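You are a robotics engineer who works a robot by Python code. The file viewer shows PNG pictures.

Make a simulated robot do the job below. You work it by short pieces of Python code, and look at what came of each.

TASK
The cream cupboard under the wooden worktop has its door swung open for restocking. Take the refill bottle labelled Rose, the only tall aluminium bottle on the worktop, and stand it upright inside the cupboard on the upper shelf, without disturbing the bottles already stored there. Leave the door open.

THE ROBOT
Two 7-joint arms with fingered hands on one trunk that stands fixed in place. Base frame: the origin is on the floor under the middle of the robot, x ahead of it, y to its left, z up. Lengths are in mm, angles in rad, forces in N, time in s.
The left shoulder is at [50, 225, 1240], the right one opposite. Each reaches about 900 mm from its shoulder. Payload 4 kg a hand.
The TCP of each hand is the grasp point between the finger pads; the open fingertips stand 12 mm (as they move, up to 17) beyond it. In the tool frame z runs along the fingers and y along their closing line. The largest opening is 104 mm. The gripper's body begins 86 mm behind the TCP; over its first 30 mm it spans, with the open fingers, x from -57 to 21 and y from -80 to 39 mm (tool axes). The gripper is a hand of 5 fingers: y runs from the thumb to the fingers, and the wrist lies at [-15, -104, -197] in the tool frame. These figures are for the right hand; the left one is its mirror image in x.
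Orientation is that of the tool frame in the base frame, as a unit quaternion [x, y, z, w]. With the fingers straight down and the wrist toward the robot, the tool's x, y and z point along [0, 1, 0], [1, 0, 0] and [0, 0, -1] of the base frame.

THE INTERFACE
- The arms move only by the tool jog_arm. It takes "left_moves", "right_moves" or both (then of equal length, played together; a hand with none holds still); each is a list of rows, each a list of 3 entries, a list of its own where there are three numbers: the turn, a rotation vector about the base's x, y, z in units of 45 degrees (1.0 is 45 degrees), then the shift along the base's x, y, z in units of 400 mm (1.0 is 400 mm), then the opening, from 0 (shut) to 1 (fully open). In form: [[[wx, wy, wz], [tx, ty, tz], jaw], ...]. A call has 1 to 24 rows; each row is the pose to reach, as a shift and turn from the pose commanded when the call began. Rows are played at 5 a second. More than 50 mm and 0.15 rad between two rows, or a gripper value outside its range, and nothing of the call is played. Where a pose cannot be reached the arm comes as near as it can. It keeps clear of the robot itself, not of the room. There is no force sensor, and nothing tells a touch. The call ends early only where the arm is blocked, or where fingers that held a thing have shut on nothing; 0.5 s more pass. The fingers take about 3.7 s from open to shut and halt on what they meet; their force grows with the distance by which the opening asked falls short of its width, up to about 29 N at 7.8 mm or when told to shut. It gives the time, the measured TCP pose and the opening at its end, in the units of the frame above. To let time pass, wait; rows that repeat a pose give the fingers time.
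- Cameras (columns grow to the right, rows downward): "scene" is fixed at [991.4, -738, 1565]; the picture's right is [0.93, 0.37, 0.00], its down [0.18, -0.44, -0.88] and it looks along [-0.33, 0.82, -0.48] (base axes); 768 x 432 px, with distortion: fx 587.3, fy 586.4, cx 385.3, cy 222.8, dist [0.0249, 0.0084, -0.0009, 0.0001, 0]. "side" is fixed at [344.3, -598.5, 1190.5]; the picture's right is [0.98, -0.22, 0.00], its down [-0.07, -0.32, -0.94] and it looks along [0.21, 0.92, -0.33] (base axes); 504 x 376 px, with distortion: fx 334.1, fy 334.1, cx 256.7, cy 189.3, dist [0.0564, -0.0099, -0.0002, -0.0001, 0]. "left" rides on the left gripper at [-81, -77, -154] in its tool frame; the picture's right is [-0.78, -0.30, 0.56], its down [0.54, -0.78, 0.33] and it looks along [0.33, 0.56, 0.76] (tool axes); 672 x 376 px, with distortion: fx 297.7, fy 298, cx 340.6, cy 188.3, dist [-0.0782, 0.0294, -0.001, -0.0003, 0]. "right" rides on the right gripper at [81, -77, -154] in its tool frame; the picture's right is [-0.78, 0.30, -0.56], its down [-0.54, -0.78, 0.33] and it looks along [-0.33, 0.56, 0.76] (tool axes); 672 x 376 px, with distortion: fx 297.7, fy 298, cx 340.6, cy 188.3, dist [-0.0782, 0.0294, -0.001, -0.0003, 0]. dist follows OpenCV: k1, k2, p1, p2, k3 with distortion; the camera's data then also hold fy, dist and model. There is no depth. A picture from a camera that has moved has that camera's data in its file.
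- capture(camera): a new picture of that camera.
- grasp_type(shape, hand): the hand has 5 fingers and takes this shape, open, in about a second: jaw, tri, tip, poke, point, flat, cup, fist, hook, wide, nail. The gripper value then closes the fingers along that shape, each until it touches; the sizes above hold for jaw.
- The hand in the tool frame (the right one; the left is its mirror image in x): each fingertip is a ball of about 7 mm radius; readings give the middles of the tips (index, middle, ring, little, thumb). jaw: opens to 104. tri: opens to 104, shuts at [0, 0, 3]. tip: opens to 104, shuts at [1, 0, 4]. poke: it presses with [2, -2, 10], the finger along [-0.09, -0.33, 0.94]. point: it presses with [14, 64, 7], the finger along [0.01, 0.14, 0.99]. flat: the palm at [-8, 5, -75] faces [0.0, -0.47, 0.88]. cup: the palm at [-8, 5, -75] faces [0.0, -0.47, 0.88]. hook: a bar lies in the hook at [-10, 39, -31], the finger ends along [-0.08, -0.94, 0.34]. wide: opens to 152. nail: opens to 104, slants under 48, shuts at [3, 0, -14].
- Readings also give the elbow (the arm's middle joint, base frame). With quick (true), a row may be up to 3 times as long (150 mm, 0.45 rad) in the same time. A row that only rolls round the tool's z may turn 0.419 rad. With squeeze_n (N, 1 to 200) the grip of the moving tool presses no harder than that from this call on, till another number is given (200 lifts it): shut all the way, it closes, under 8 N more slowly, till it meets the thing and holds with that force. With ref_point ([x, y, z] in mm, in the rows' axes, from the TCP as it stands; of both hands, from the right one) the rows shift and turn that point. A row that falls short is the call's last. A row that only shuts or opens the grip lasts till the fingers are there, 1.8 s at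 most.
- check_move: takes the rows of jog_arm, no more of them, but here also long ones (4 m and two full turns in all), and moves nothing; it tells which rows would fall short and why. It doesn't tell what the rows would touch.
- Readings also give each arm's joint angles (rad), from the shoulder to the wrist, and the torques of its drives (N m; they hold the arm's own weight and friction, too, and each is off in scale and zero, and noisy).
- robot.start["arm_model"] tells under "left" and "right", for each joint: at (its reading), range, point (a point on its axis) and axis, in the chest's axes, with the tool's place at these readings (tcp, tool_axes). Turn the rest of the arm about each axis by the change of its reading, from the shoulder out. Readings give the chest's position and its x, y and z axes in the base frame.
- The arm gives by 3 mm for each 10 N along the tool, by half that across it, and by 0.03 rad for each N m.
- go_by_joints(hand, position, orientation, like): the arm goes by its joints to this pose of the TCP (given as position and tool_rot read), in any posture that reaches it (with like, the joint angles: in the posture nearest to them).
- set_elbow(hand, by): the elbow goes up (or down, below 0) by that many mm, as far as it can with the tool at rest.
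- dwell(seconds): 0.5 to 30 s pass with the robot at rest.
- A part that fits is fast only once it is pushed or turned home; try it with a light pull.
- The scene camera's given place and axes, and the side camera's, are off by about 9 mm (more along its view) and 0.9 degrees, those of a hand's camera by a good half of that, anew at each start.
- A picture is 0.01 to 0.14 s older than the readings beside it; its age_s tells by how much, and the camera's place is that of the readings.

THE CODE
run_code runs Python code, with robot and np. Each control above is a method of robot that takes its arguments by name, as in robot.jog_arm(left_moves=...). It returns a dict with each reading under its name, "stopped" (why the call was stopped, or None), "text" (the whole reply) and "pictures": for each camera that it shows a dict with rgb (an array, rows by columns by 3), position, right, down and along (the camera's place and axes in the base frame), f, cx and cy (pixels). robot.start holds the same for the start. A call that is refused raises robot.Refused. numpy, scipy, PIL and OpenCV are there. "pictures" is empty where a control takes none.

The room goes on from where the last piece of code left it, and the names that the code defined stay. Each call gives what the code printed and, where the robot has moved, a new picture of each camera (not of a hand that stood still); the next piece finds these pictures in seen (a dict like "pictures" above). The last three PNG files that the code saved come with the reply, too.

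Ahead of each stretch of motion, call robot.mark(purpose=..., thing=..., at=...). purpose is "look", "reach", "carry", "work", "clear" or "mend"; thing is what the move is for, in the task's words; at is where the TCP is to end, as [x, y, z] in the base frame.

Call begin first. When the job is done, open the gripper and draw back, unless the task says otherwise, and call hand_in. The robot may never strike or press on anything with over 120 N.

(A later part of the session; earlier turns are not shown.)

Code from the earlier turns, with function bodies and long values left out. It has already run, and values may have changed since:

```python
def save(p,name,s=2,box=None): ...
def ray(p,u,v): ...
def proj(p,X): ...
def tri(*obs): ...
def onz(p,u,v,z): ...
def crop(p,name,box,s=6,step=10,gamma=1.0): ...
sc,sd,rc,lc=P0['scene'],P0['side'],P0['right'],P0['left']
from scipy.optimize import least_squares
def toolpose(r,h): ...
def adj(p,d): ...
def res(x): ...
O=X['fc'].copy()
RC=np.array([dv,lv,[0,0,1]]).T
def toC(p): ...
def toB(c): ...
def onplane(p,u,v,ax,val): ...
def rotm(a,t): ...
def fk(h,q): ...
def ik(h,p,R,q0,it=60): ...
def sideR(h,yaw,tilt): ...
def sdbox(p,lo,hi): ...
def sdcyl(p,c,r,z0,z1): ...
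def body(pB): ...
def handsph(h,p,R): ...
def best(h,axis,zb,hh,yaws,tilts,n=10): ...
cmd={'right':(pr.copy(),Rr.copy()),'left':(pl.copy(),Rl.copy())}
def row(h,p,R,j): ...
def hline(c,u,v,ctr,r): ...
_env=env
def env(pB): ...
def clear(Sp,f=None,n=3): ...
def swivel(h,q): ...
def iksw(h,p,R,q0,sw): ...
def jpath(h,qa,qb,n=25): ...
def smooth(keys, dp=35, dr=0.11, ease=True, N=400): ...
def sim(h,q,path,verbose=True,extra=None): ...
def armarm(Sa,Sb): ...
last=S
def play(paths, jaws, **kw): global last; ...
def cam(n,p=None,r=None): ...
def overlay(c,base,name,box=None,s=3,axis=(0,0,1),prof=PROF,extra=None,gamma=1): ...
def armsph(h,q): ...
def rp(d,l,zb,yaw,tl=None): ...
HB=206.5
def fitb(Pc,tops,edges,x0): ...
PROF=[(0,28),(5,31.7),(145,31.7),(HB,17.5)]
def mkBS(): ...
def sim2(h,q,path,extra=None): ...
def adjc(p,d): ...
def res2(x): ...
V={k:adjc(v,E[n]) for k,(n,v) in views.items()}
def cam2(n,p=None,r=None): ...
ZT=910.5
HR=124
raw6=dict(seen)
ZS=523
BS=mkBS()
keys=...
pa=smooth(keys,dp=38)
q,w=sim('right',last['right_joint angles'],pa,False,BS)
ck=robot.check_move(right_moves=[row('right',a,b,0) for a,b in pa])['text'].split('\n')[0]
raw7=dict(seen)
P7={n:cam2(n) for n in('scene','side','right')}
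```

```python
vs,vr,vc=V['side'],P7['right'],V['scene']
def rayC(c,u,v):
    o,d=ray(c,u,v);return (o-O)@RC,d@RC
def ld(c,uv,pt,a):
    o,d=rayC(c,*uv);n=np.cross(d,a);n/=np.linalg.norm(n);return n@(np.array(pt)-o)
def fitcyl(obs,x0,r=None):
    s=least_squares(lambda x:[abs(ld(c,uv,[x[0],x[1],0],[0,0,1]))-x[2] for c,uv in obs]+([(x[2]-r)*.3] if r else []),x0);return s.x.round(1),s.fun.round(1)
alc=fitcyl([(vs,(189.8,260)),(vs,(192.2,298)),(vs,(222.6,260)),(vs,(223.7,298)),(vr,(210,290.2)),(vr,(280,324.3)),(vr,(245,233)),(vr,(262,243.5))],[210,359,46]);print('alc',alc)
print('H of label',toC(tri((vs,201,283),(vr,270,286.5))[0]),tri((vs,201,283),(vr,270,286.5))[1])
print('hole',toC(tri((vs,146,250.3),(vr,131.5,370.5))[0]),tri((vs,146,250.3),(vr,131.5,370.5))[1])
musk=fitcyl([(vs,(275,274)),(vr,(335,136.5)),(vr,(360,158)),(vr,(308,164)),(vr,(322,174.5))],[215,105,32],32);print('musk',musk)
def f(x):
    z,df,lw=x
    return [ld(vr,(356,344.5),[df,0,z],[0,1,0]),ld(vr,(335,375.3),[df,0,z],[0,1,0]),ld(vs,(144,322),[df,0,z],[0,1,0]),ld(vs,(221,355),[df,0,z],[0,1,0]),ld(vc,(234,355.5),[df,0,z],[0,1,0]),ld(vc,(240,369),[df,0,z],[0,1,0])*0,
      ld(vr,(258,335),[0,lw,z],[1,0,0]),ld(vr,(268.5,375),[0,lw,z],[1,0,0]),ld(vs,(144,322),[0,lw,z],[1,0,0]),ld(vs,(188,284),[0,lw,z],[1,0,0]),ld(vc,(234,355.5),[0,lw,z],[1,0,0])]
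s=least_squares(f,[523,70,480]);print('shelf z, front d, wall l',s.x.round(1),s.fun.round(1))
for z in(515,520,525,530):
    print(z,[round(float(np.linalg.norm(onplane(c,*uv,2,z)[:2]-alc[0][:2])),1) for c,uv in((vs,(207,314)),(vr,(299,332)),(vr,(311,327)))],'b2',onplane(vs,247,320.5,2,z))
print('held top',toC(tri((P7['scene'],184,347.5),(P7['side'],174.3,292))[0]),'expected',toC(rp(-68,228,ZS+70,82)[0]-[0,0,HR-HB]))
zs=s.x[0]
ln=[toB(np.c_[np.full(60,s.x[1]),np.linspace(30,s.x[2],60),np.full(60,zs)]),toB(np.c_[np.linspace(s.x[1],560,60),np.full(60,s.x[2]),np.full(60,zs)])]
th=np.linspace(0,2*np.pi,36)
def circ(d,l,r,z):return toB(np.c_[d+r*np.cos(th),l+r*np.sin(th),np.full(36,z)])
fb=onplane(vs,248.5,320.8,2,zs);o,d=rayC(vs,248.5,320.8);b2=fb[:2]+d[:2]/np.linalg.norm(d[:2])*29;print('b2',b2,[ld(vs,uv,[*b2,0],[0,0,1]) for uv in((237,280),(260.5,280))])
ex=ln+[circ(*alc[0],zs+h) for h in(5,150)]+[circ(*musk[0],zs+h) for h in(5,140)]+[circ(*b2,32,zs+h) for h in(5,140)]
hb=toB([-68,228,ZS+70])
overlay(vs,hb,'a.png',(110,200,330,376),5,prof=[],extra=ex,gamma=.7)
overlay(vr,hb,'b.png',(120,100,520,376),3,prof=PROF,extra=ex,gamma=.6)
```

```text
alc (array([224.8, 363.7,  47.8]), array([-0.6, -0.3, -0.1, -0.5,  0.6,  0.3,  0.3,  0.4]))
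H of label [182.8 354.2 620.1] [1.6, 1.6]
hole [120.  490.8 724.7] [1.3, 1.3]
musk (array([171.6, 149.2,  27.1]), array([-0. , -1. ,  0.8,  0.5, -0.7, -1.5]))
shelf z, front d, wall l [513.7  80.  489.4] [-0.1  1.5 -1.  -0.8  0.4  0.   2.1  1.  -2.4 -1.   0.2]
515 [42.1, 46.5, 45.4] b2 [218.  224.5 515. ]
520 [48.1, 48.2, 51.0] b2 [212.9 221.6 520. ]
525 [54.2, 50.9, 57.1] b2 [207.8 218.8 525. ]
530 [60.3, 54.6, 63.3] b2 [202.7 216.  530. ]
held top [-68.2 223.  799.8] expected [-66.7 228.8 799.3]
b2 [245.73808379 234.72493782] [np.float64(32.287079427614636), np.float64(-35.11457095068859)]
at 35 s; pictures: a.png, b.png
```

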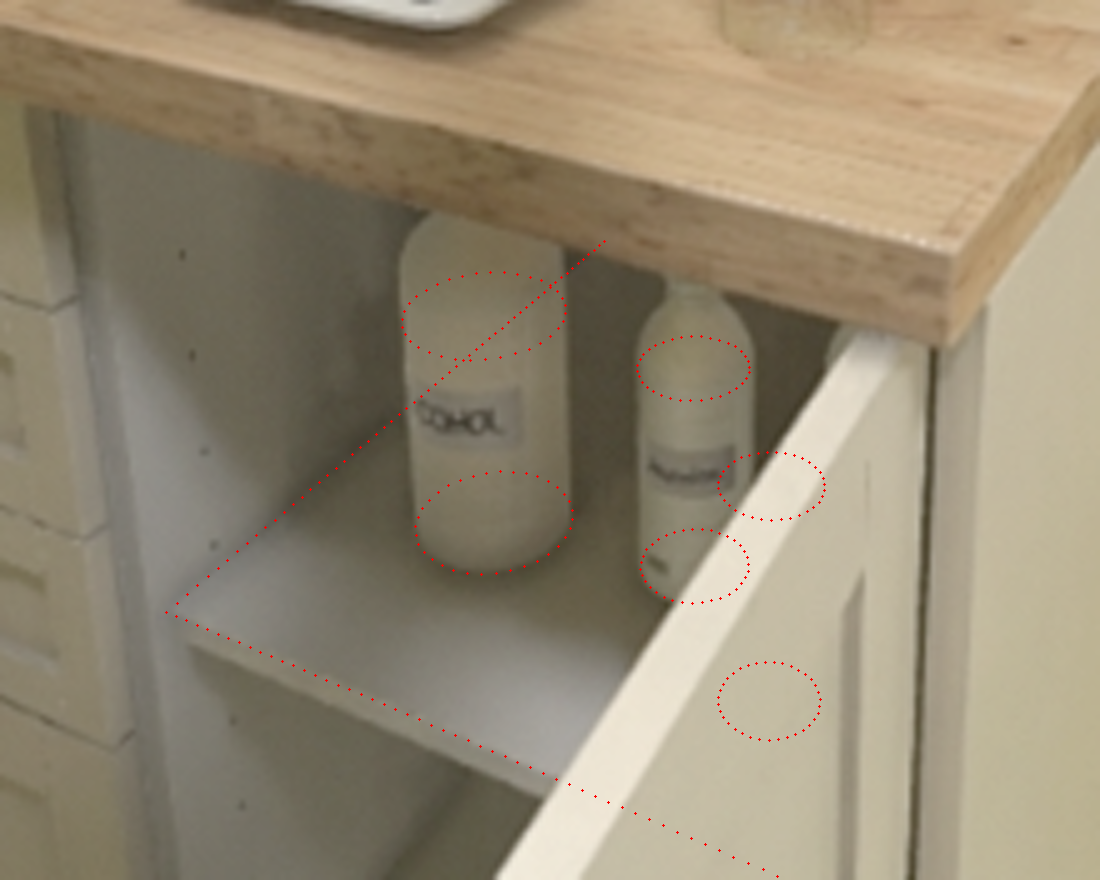

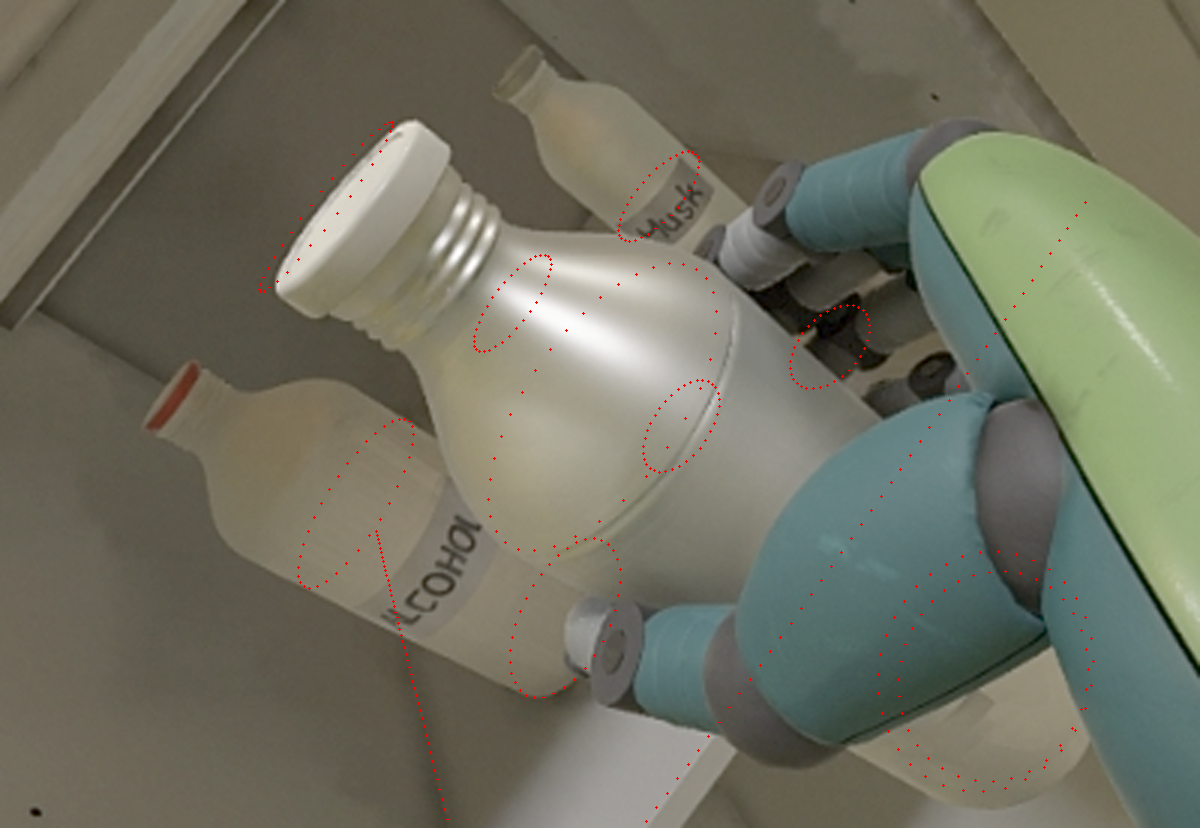

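```python
print(fitcyl([(vs,(275,274)),(vr,(335,136.5)),(vr,(360,158)),(vr,(308,164)),(vr,(322,174.5))],[270,130,32],32))
def env(pB):
    e=_env(pB);p=(pB-O)@RC
    e['fan']=sdcyl(p[:,[1,2,0]],[654,1180],142,345,450)
    e['shelf']=sdbox(p,[78,0,495],[612,490,514]);e['alc']=sdcyl(p,[225,364],48,514,800);e['b2']=sdcyl(p,[246,234],33.5,514,740);e['b3']=sdcyl(p,[245,137],34,514,740)
    e['ceil']=sdbox(p,[45,0,835],[612,950,880])
    return e
ZS=514
for dp_ in(135,142):
 for lp in(200,220,240):
  for yp in(72,78,84):
    pb=smooth([cmd['right'],rp(5,(lp*2+228)/3,ZS+32,(yp+82)/2),rp(dp_-8,lp,ZS+22,yp),rp(dp_,lp,ZS-6,yp)],dp=30)
    q,we,wb,*_=sim2('right',last['right_joint angles'],pb)
    print(dp_,lp,yp,q.round(2),we,wb,robot.check_move(right_moves=[row('right',a,b,0) for a,b in pb])['text'].split('\n')[0])
```

```text
(array([282.9, 130.1,  34.6]), array([-0. , -1.1,  1.2,  0.8, -0.7,  0.8]))
135 200 72 [ 0.26 -0.09 -0.9   0.47  0.4   0.76  1.37] (40, 'b3', 29, 9) (-3, 'chest', 1, 9) every row is in reach
135 200 78 [ 0.32 -0.07 -1.01  0.42  0.36  0.78  1.49] (35, 'b3', 29, 9) (3, 'chest', 0, 9) every row is in reach
135 200 84 [ 0.39 -0.08 -1.12  0.31  0.32  0.84  1.62] (30, 'b3', 29, 9) (4, 'chest', 0, 9) every row is in reach
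135 220 72 [ 0.22 -0.1  -0.89  0.5   0.4   0.75  1.33] (44, 'b3', 29, 9) (-8, 'chest', 1, 9) every row is in reach
135 220 78 [ 0.28 -0.07 -1.    0.47  0.36  0.76  1.45] (40, 'b3', 29, 9) (1, 'chest', 1, 9) every row is in reach
135 220 84 [ 0.34 -0.07 -1.11  0.4   0.32  0.8   1.57] (37, 'b3', 29, 9) (4, 'chest', 0, 9) every row is in reach
135 240 72 [ 0.19 -0.12 -0.88  0.52  0.39  0.74  1.29] (53, 'b3', 29, 9) (-14, 'chest', 2, 9) every row is in reach
135 240 78 [ 0.24 -0.08 -0.98  0.5   0.36  0.74  1.4 ] (47, 'b2', 29, 9) (-3, 'chest', 1, 9) every row is in reach
135 240 84 [ 0.31 -0.07 -1.09  0.45  0.32  0.77  1.52] (41, 'b2', 29, 9) (3, 'chest', 0, 9) every row is in reach
142 200 72 [ 0.28 -0.12 -0.9   0.41  0.4   0.78  1.39] (33, 'b3', 29, 9) (-6, 'chest', 1, 9) every row is in reach
142 200 78 [ 0.34 -0.1  -1.02  0.35  0.36  0.8   1.51] (28, 'b3', 29, 9) (-1, 'chest', 0, 9) every row is in reach
142 200 84 [ 0.43 -0.16 -1.13  0.14  0.31  0.91  1.65] (24, 'b3', 29, 9) (-4, 'chest', 0, 9) right hand would fall short: row 10 (row 10: the arm would meet the robot's body; short by 3.0 mm and 0.0 rad; no clear posture reaches the last pose from here; it does with the tool turned by [-0.367, -0.017, -0.367] rad about the base axes)
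142 220 72 [ 0.25 -0.13 -0.89  0.45  0.39  0.76  1.34] (38, 'b3', 29, 9) (-11, 'chest', 1, 9) every row is in reach
142 220 78 [ 0.3  -0.1  -1.    0.41  0.36  0.78  1.46] (34, 'b3', 29, 9) (-3, 'chest', 1, 9) every row is in reach
142 220 84 [ 0.37 -0.11 -1.11  0.32  0.32  0.83  1.58] (31, 'b3', 29, 9) (0, 'chest', 0, 9) every row is in reach
142 240 72 [ 0.21 -0.14 -0.88  0.47  0.39  0.76  1.3 ] (47, 'b3', 29, 9) (-17, 'chest', 2, 9) every row is in reach
142 240 78 [ 0.26 -0.11 -0.98  0.45  0.36  0.76  1.41] (41, 'b2', 29, 9) (-7, 'chest', 1, 9) every row is in reach
142 240 84 [ 0.33 -0.1  -1.09  0.39  0.32  0.79  1.53] (35, 'b2', 29, 9) (-1, 'chest', 0, 9) every row is in reach
at 35 s; pictures: scene, side
```

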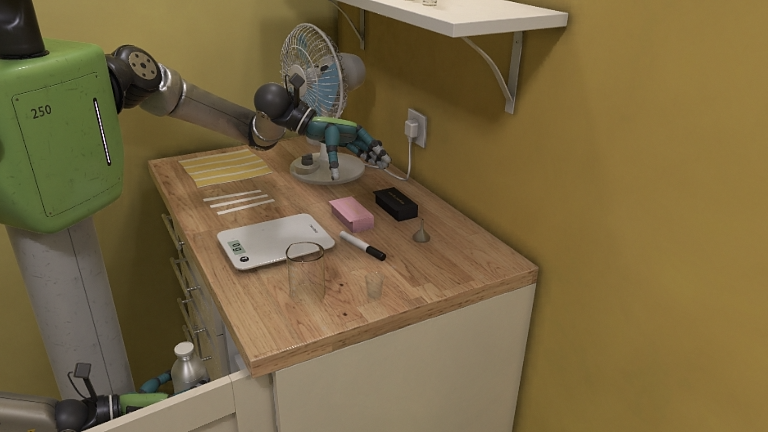

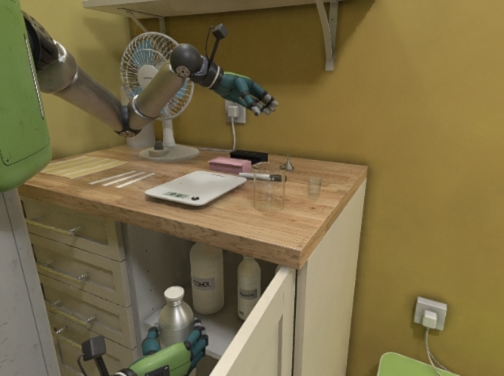

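```python
pb=[rp(d,228,ZS+z,y) for d,z,y in((-58,70,82),(-34,52,82),(-3,38,82),(30,30,81.5),(63,26,81),(95,24,81),(120,22,81),(134,17,81),(138,10,81),(138,5,81),(138,2,81),(138,0,81))]
q,we,wb,*_=sim2('right',last['right_joint angles'],pb);print(q.round(2),we,wb)
ck=robot.check_move(right_moves=[row('right',a,b,0) for a,b in pb])['text'].split('\n')[0];print(ck)
assert we[0]>25 and ck.startswith('every')
robot.mark(purpose='carry',thing='refill bottle labelled Rose',at=pb[-1][0].round().tolist())
r=play({'right':pb},{'right':0})
```

```text
[ 0.28 -0.05 -1.04  0.52  0.35  0.72  1.48] (40, 'b3', 29, 8) (5, 'chest', 0, 11)
every row is in reach
stopped: None t 37.6
right [445.7 129.6 642.8] C [142.  229.  642.8] err [1.6 2.3 5. ] 0.014 gap 49.9 q [ 0.284 -0.049 -1.035  0.525  0.344  0.728  1.468] sw 27 el [160.5, -191.9, 907.5] [(38, 'b3', 29), (45, 'b2', 29), (74, 'shelf', 28)]
 tq [7.74, -1.1, 1.95, 0.13, 0.04, -0.25, -0.28] tips [[6.9, 34.8, 3.3], [-10.8, 34.5, 4.1], [-27.2, 35.7, -0.2], [-42.7, 32.0, -11.9], [2.5, -36.0, 3.5]]
{"right joints allow a turn about the tool's z of": [2.443, 0.0]}
at 38 s; pictures: scene, right, side
```

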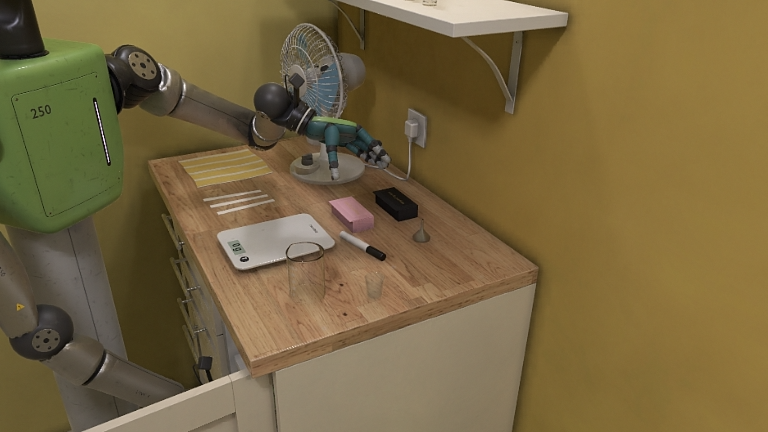

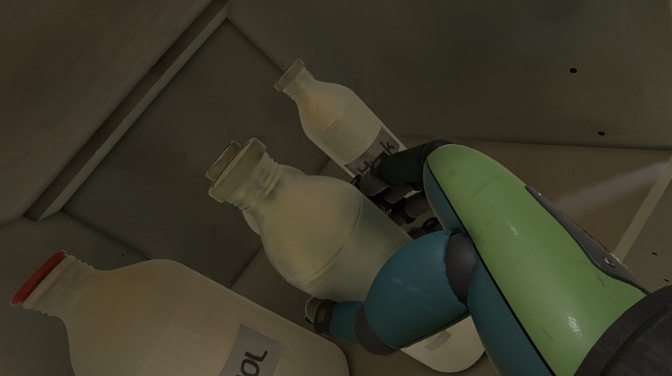

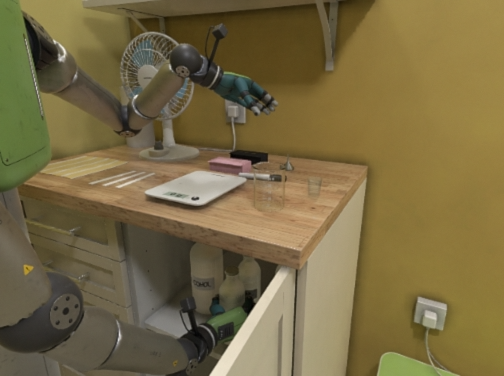

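```python
raw8=dict(seen);r8=last
p,R=cmd['right'];p=p+[0,0,4];zh=R[:,2]*[1,1,0];zh/=np.linalg.norm(zh)
pk=toB([-70,190,700])
pa=smooth([(p,R),(p-zh*65+[0,0,8],R),(pk,R)],dp=32)
q,we,wb,*_=sim2('right',last['right_joint angles'],pa);print(q.round(2),we,wb)
Bf=toB([140,228,519]);BSf=np.array([[*(Bf+[0,0,h]),r] for h,r in((32,32),(60,32),(90,32),(120,32),(145,32),(190,19))])
print([armarm(handsph('right',a,b),BSf) for a,b in pa])
ck=robot.check_move(right_moves=[row('right',a,b,1) for a,b in pa])['text'].split('\n')[0];print(ck)
assert we[0]>25 and ck.startswith('every')
robot.mark(purpose='clear',thing='refill bottle labelled Rose',at=pk.round().tolist())
r=play({'right':[(p,R),(p,R)]+pa},{'right':[0,1]+[1]*len(pa)})
```

```text
[-0.1   0.58 -0.93  1.38  0.41  0.59  1.43] (47, 'b3', 29, 0) (14, 'chest', 0, 0)
[20, 33, 50, 70, 91, 112, 133, 151, 159]
every row is in reach
stopped: None t 41.8
right [337.5 -56.2 698.8] C [-69.8 192.  698.8] err [-1.4  1.5 -1.2] 0.004 gap 96.6 q [-0.072  0.597 -0.97   1.381  0.476  0.597  1.382] sw 66 el [41.4, -408.5, 940.0] [(61, 'door', 25), (120, 'rwall', 29), (143, 'ceil', 29)]
 tq [5.06, 5.16, 3.02, 3.4, -0.25, 1.29, -0.09] tips [[7.2, 58.9, 2.8], [-10.6, 59.0, 3.5], [-28.0, 59.9, -0.3], [-42.3, 57.5, -19.6], [-0.1, -60.3, 2.5]]
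{"right joints allow a turn about the tool's z of": [3.84, -6.283]}
at 42 s; pictures: scene, right, side
```

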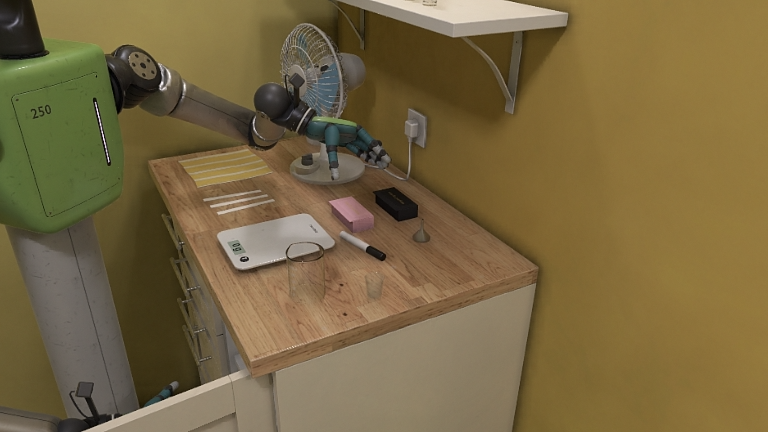

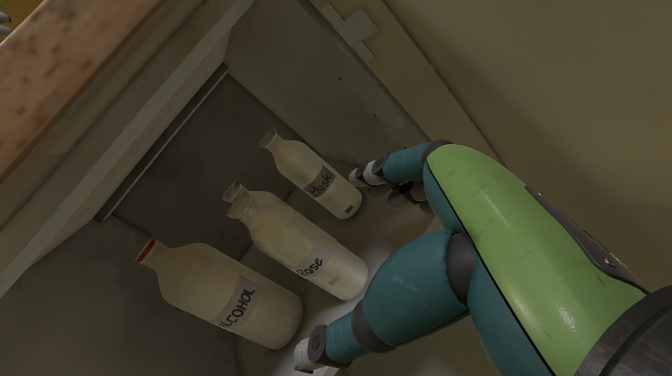

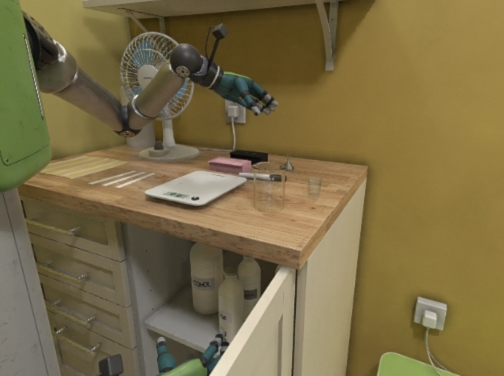

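```python
save(np.hstack([sd['rgb'][130:376,100:380],seen['side']['rgb'][130:376,100:380]]),'a.png',2.8)
save(np.hstack([sc['rgb'][0:432,120:560],seen['scene']['rgb'][0:432,120:560]]),'b.png',1.8)
overlay(cam2('right'),Bf,'c.png',(110,100,440,376),4,prof=PROF,extra=ln+[circ(*alc[0],zs+h) for h in(5,150)],gamma=.6)
```

```text
at 42 s; pictures: a.png, b.png, c.png
```

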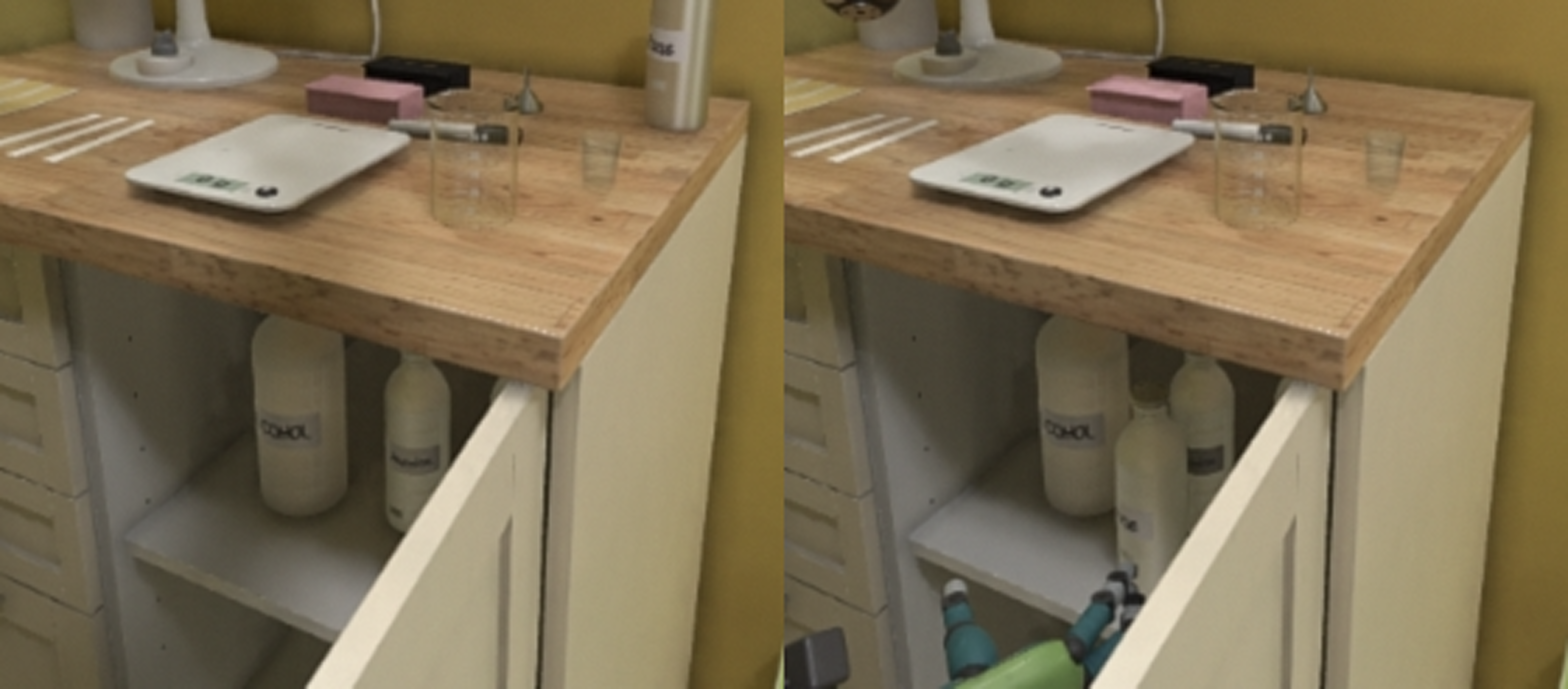

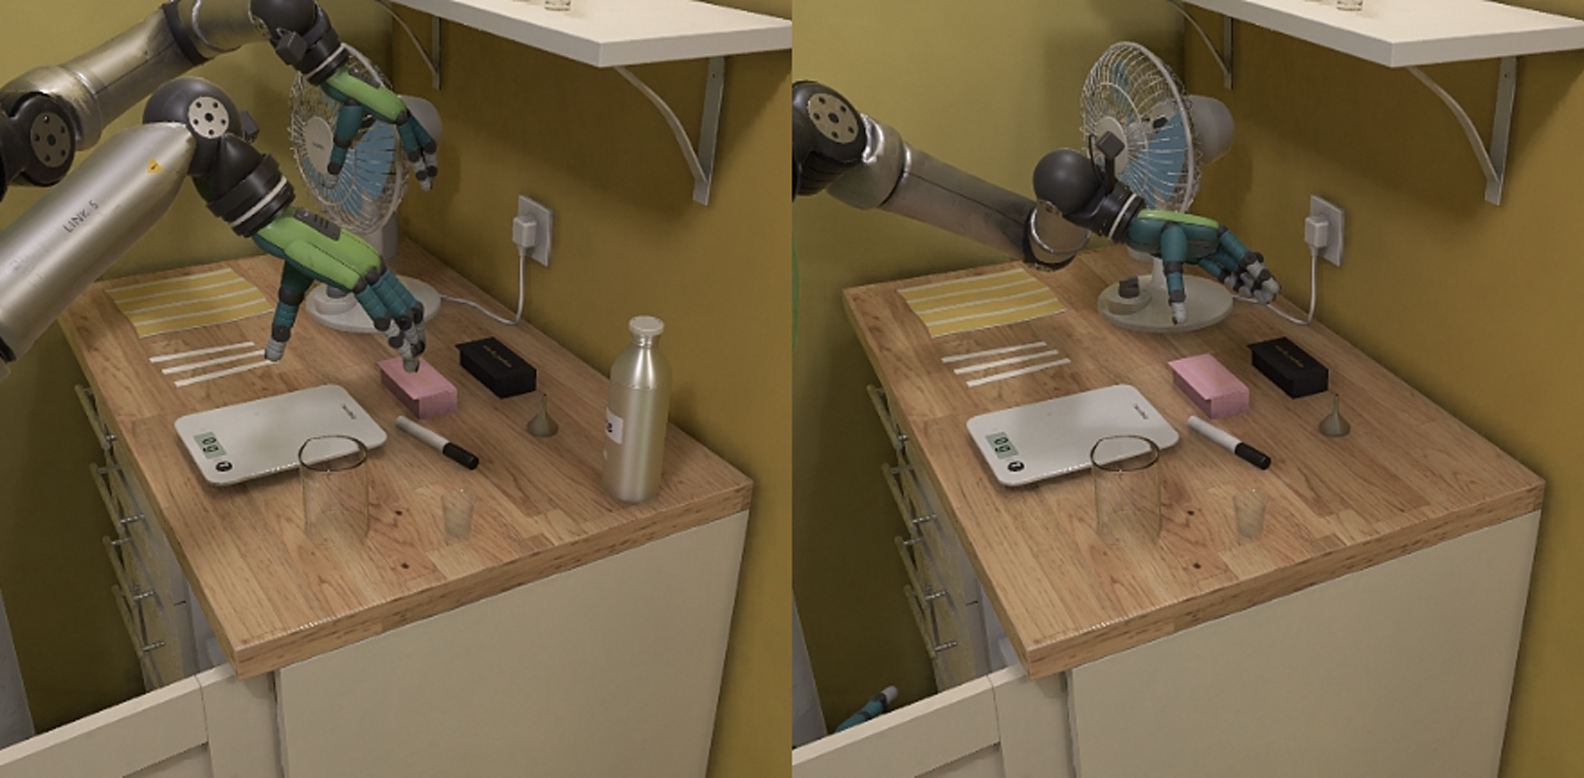

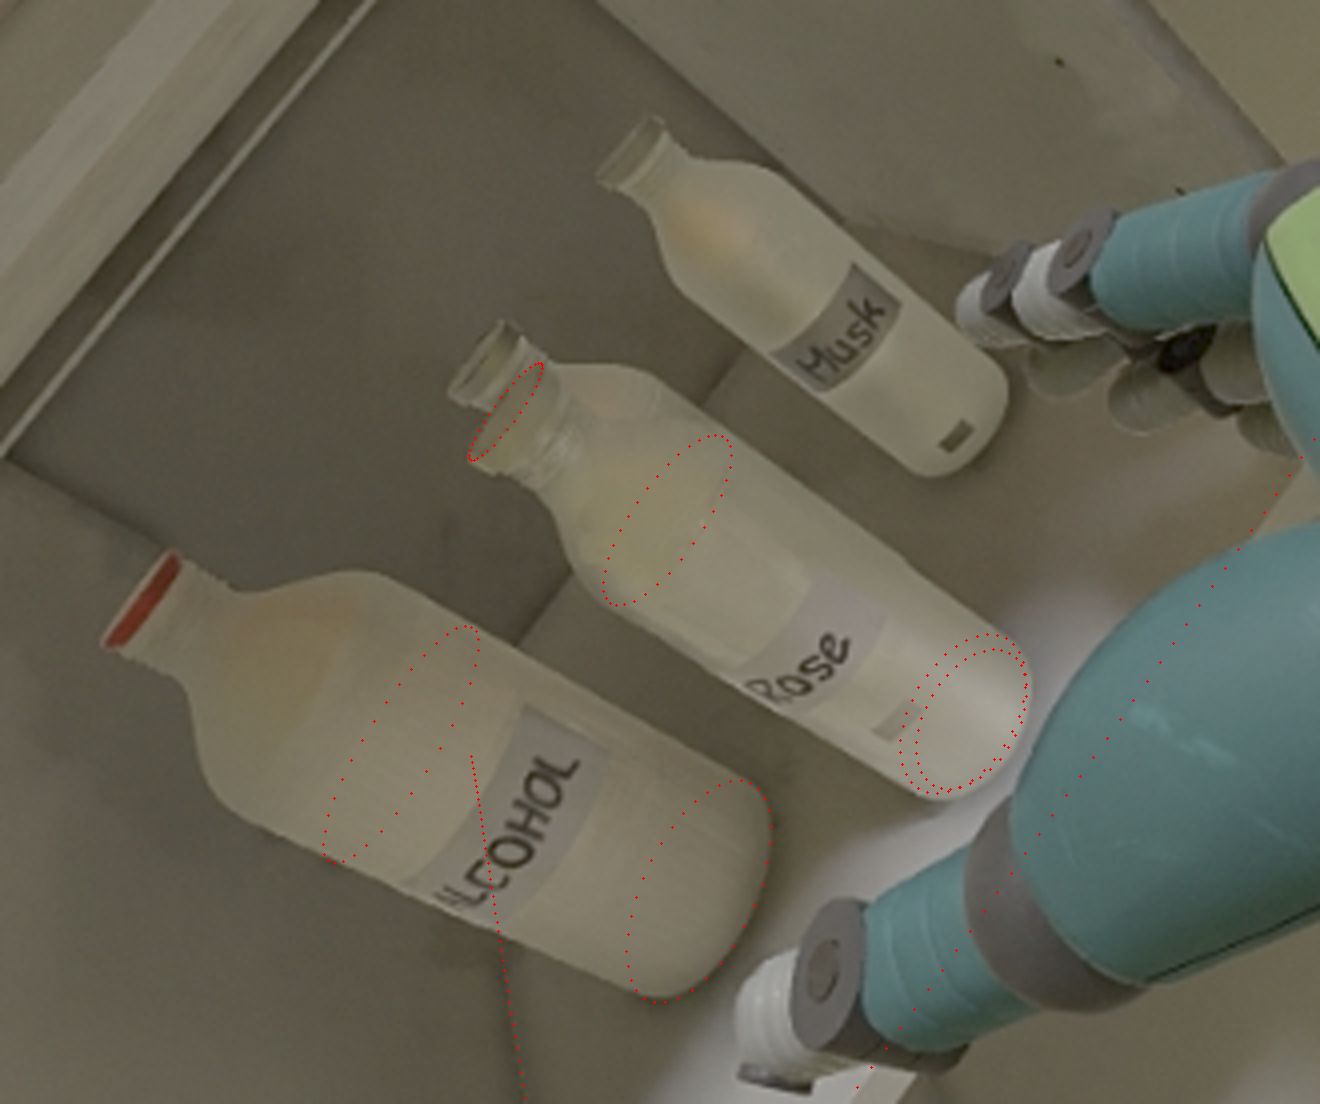

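Request:
hand_in()

```text
Handed in.
```

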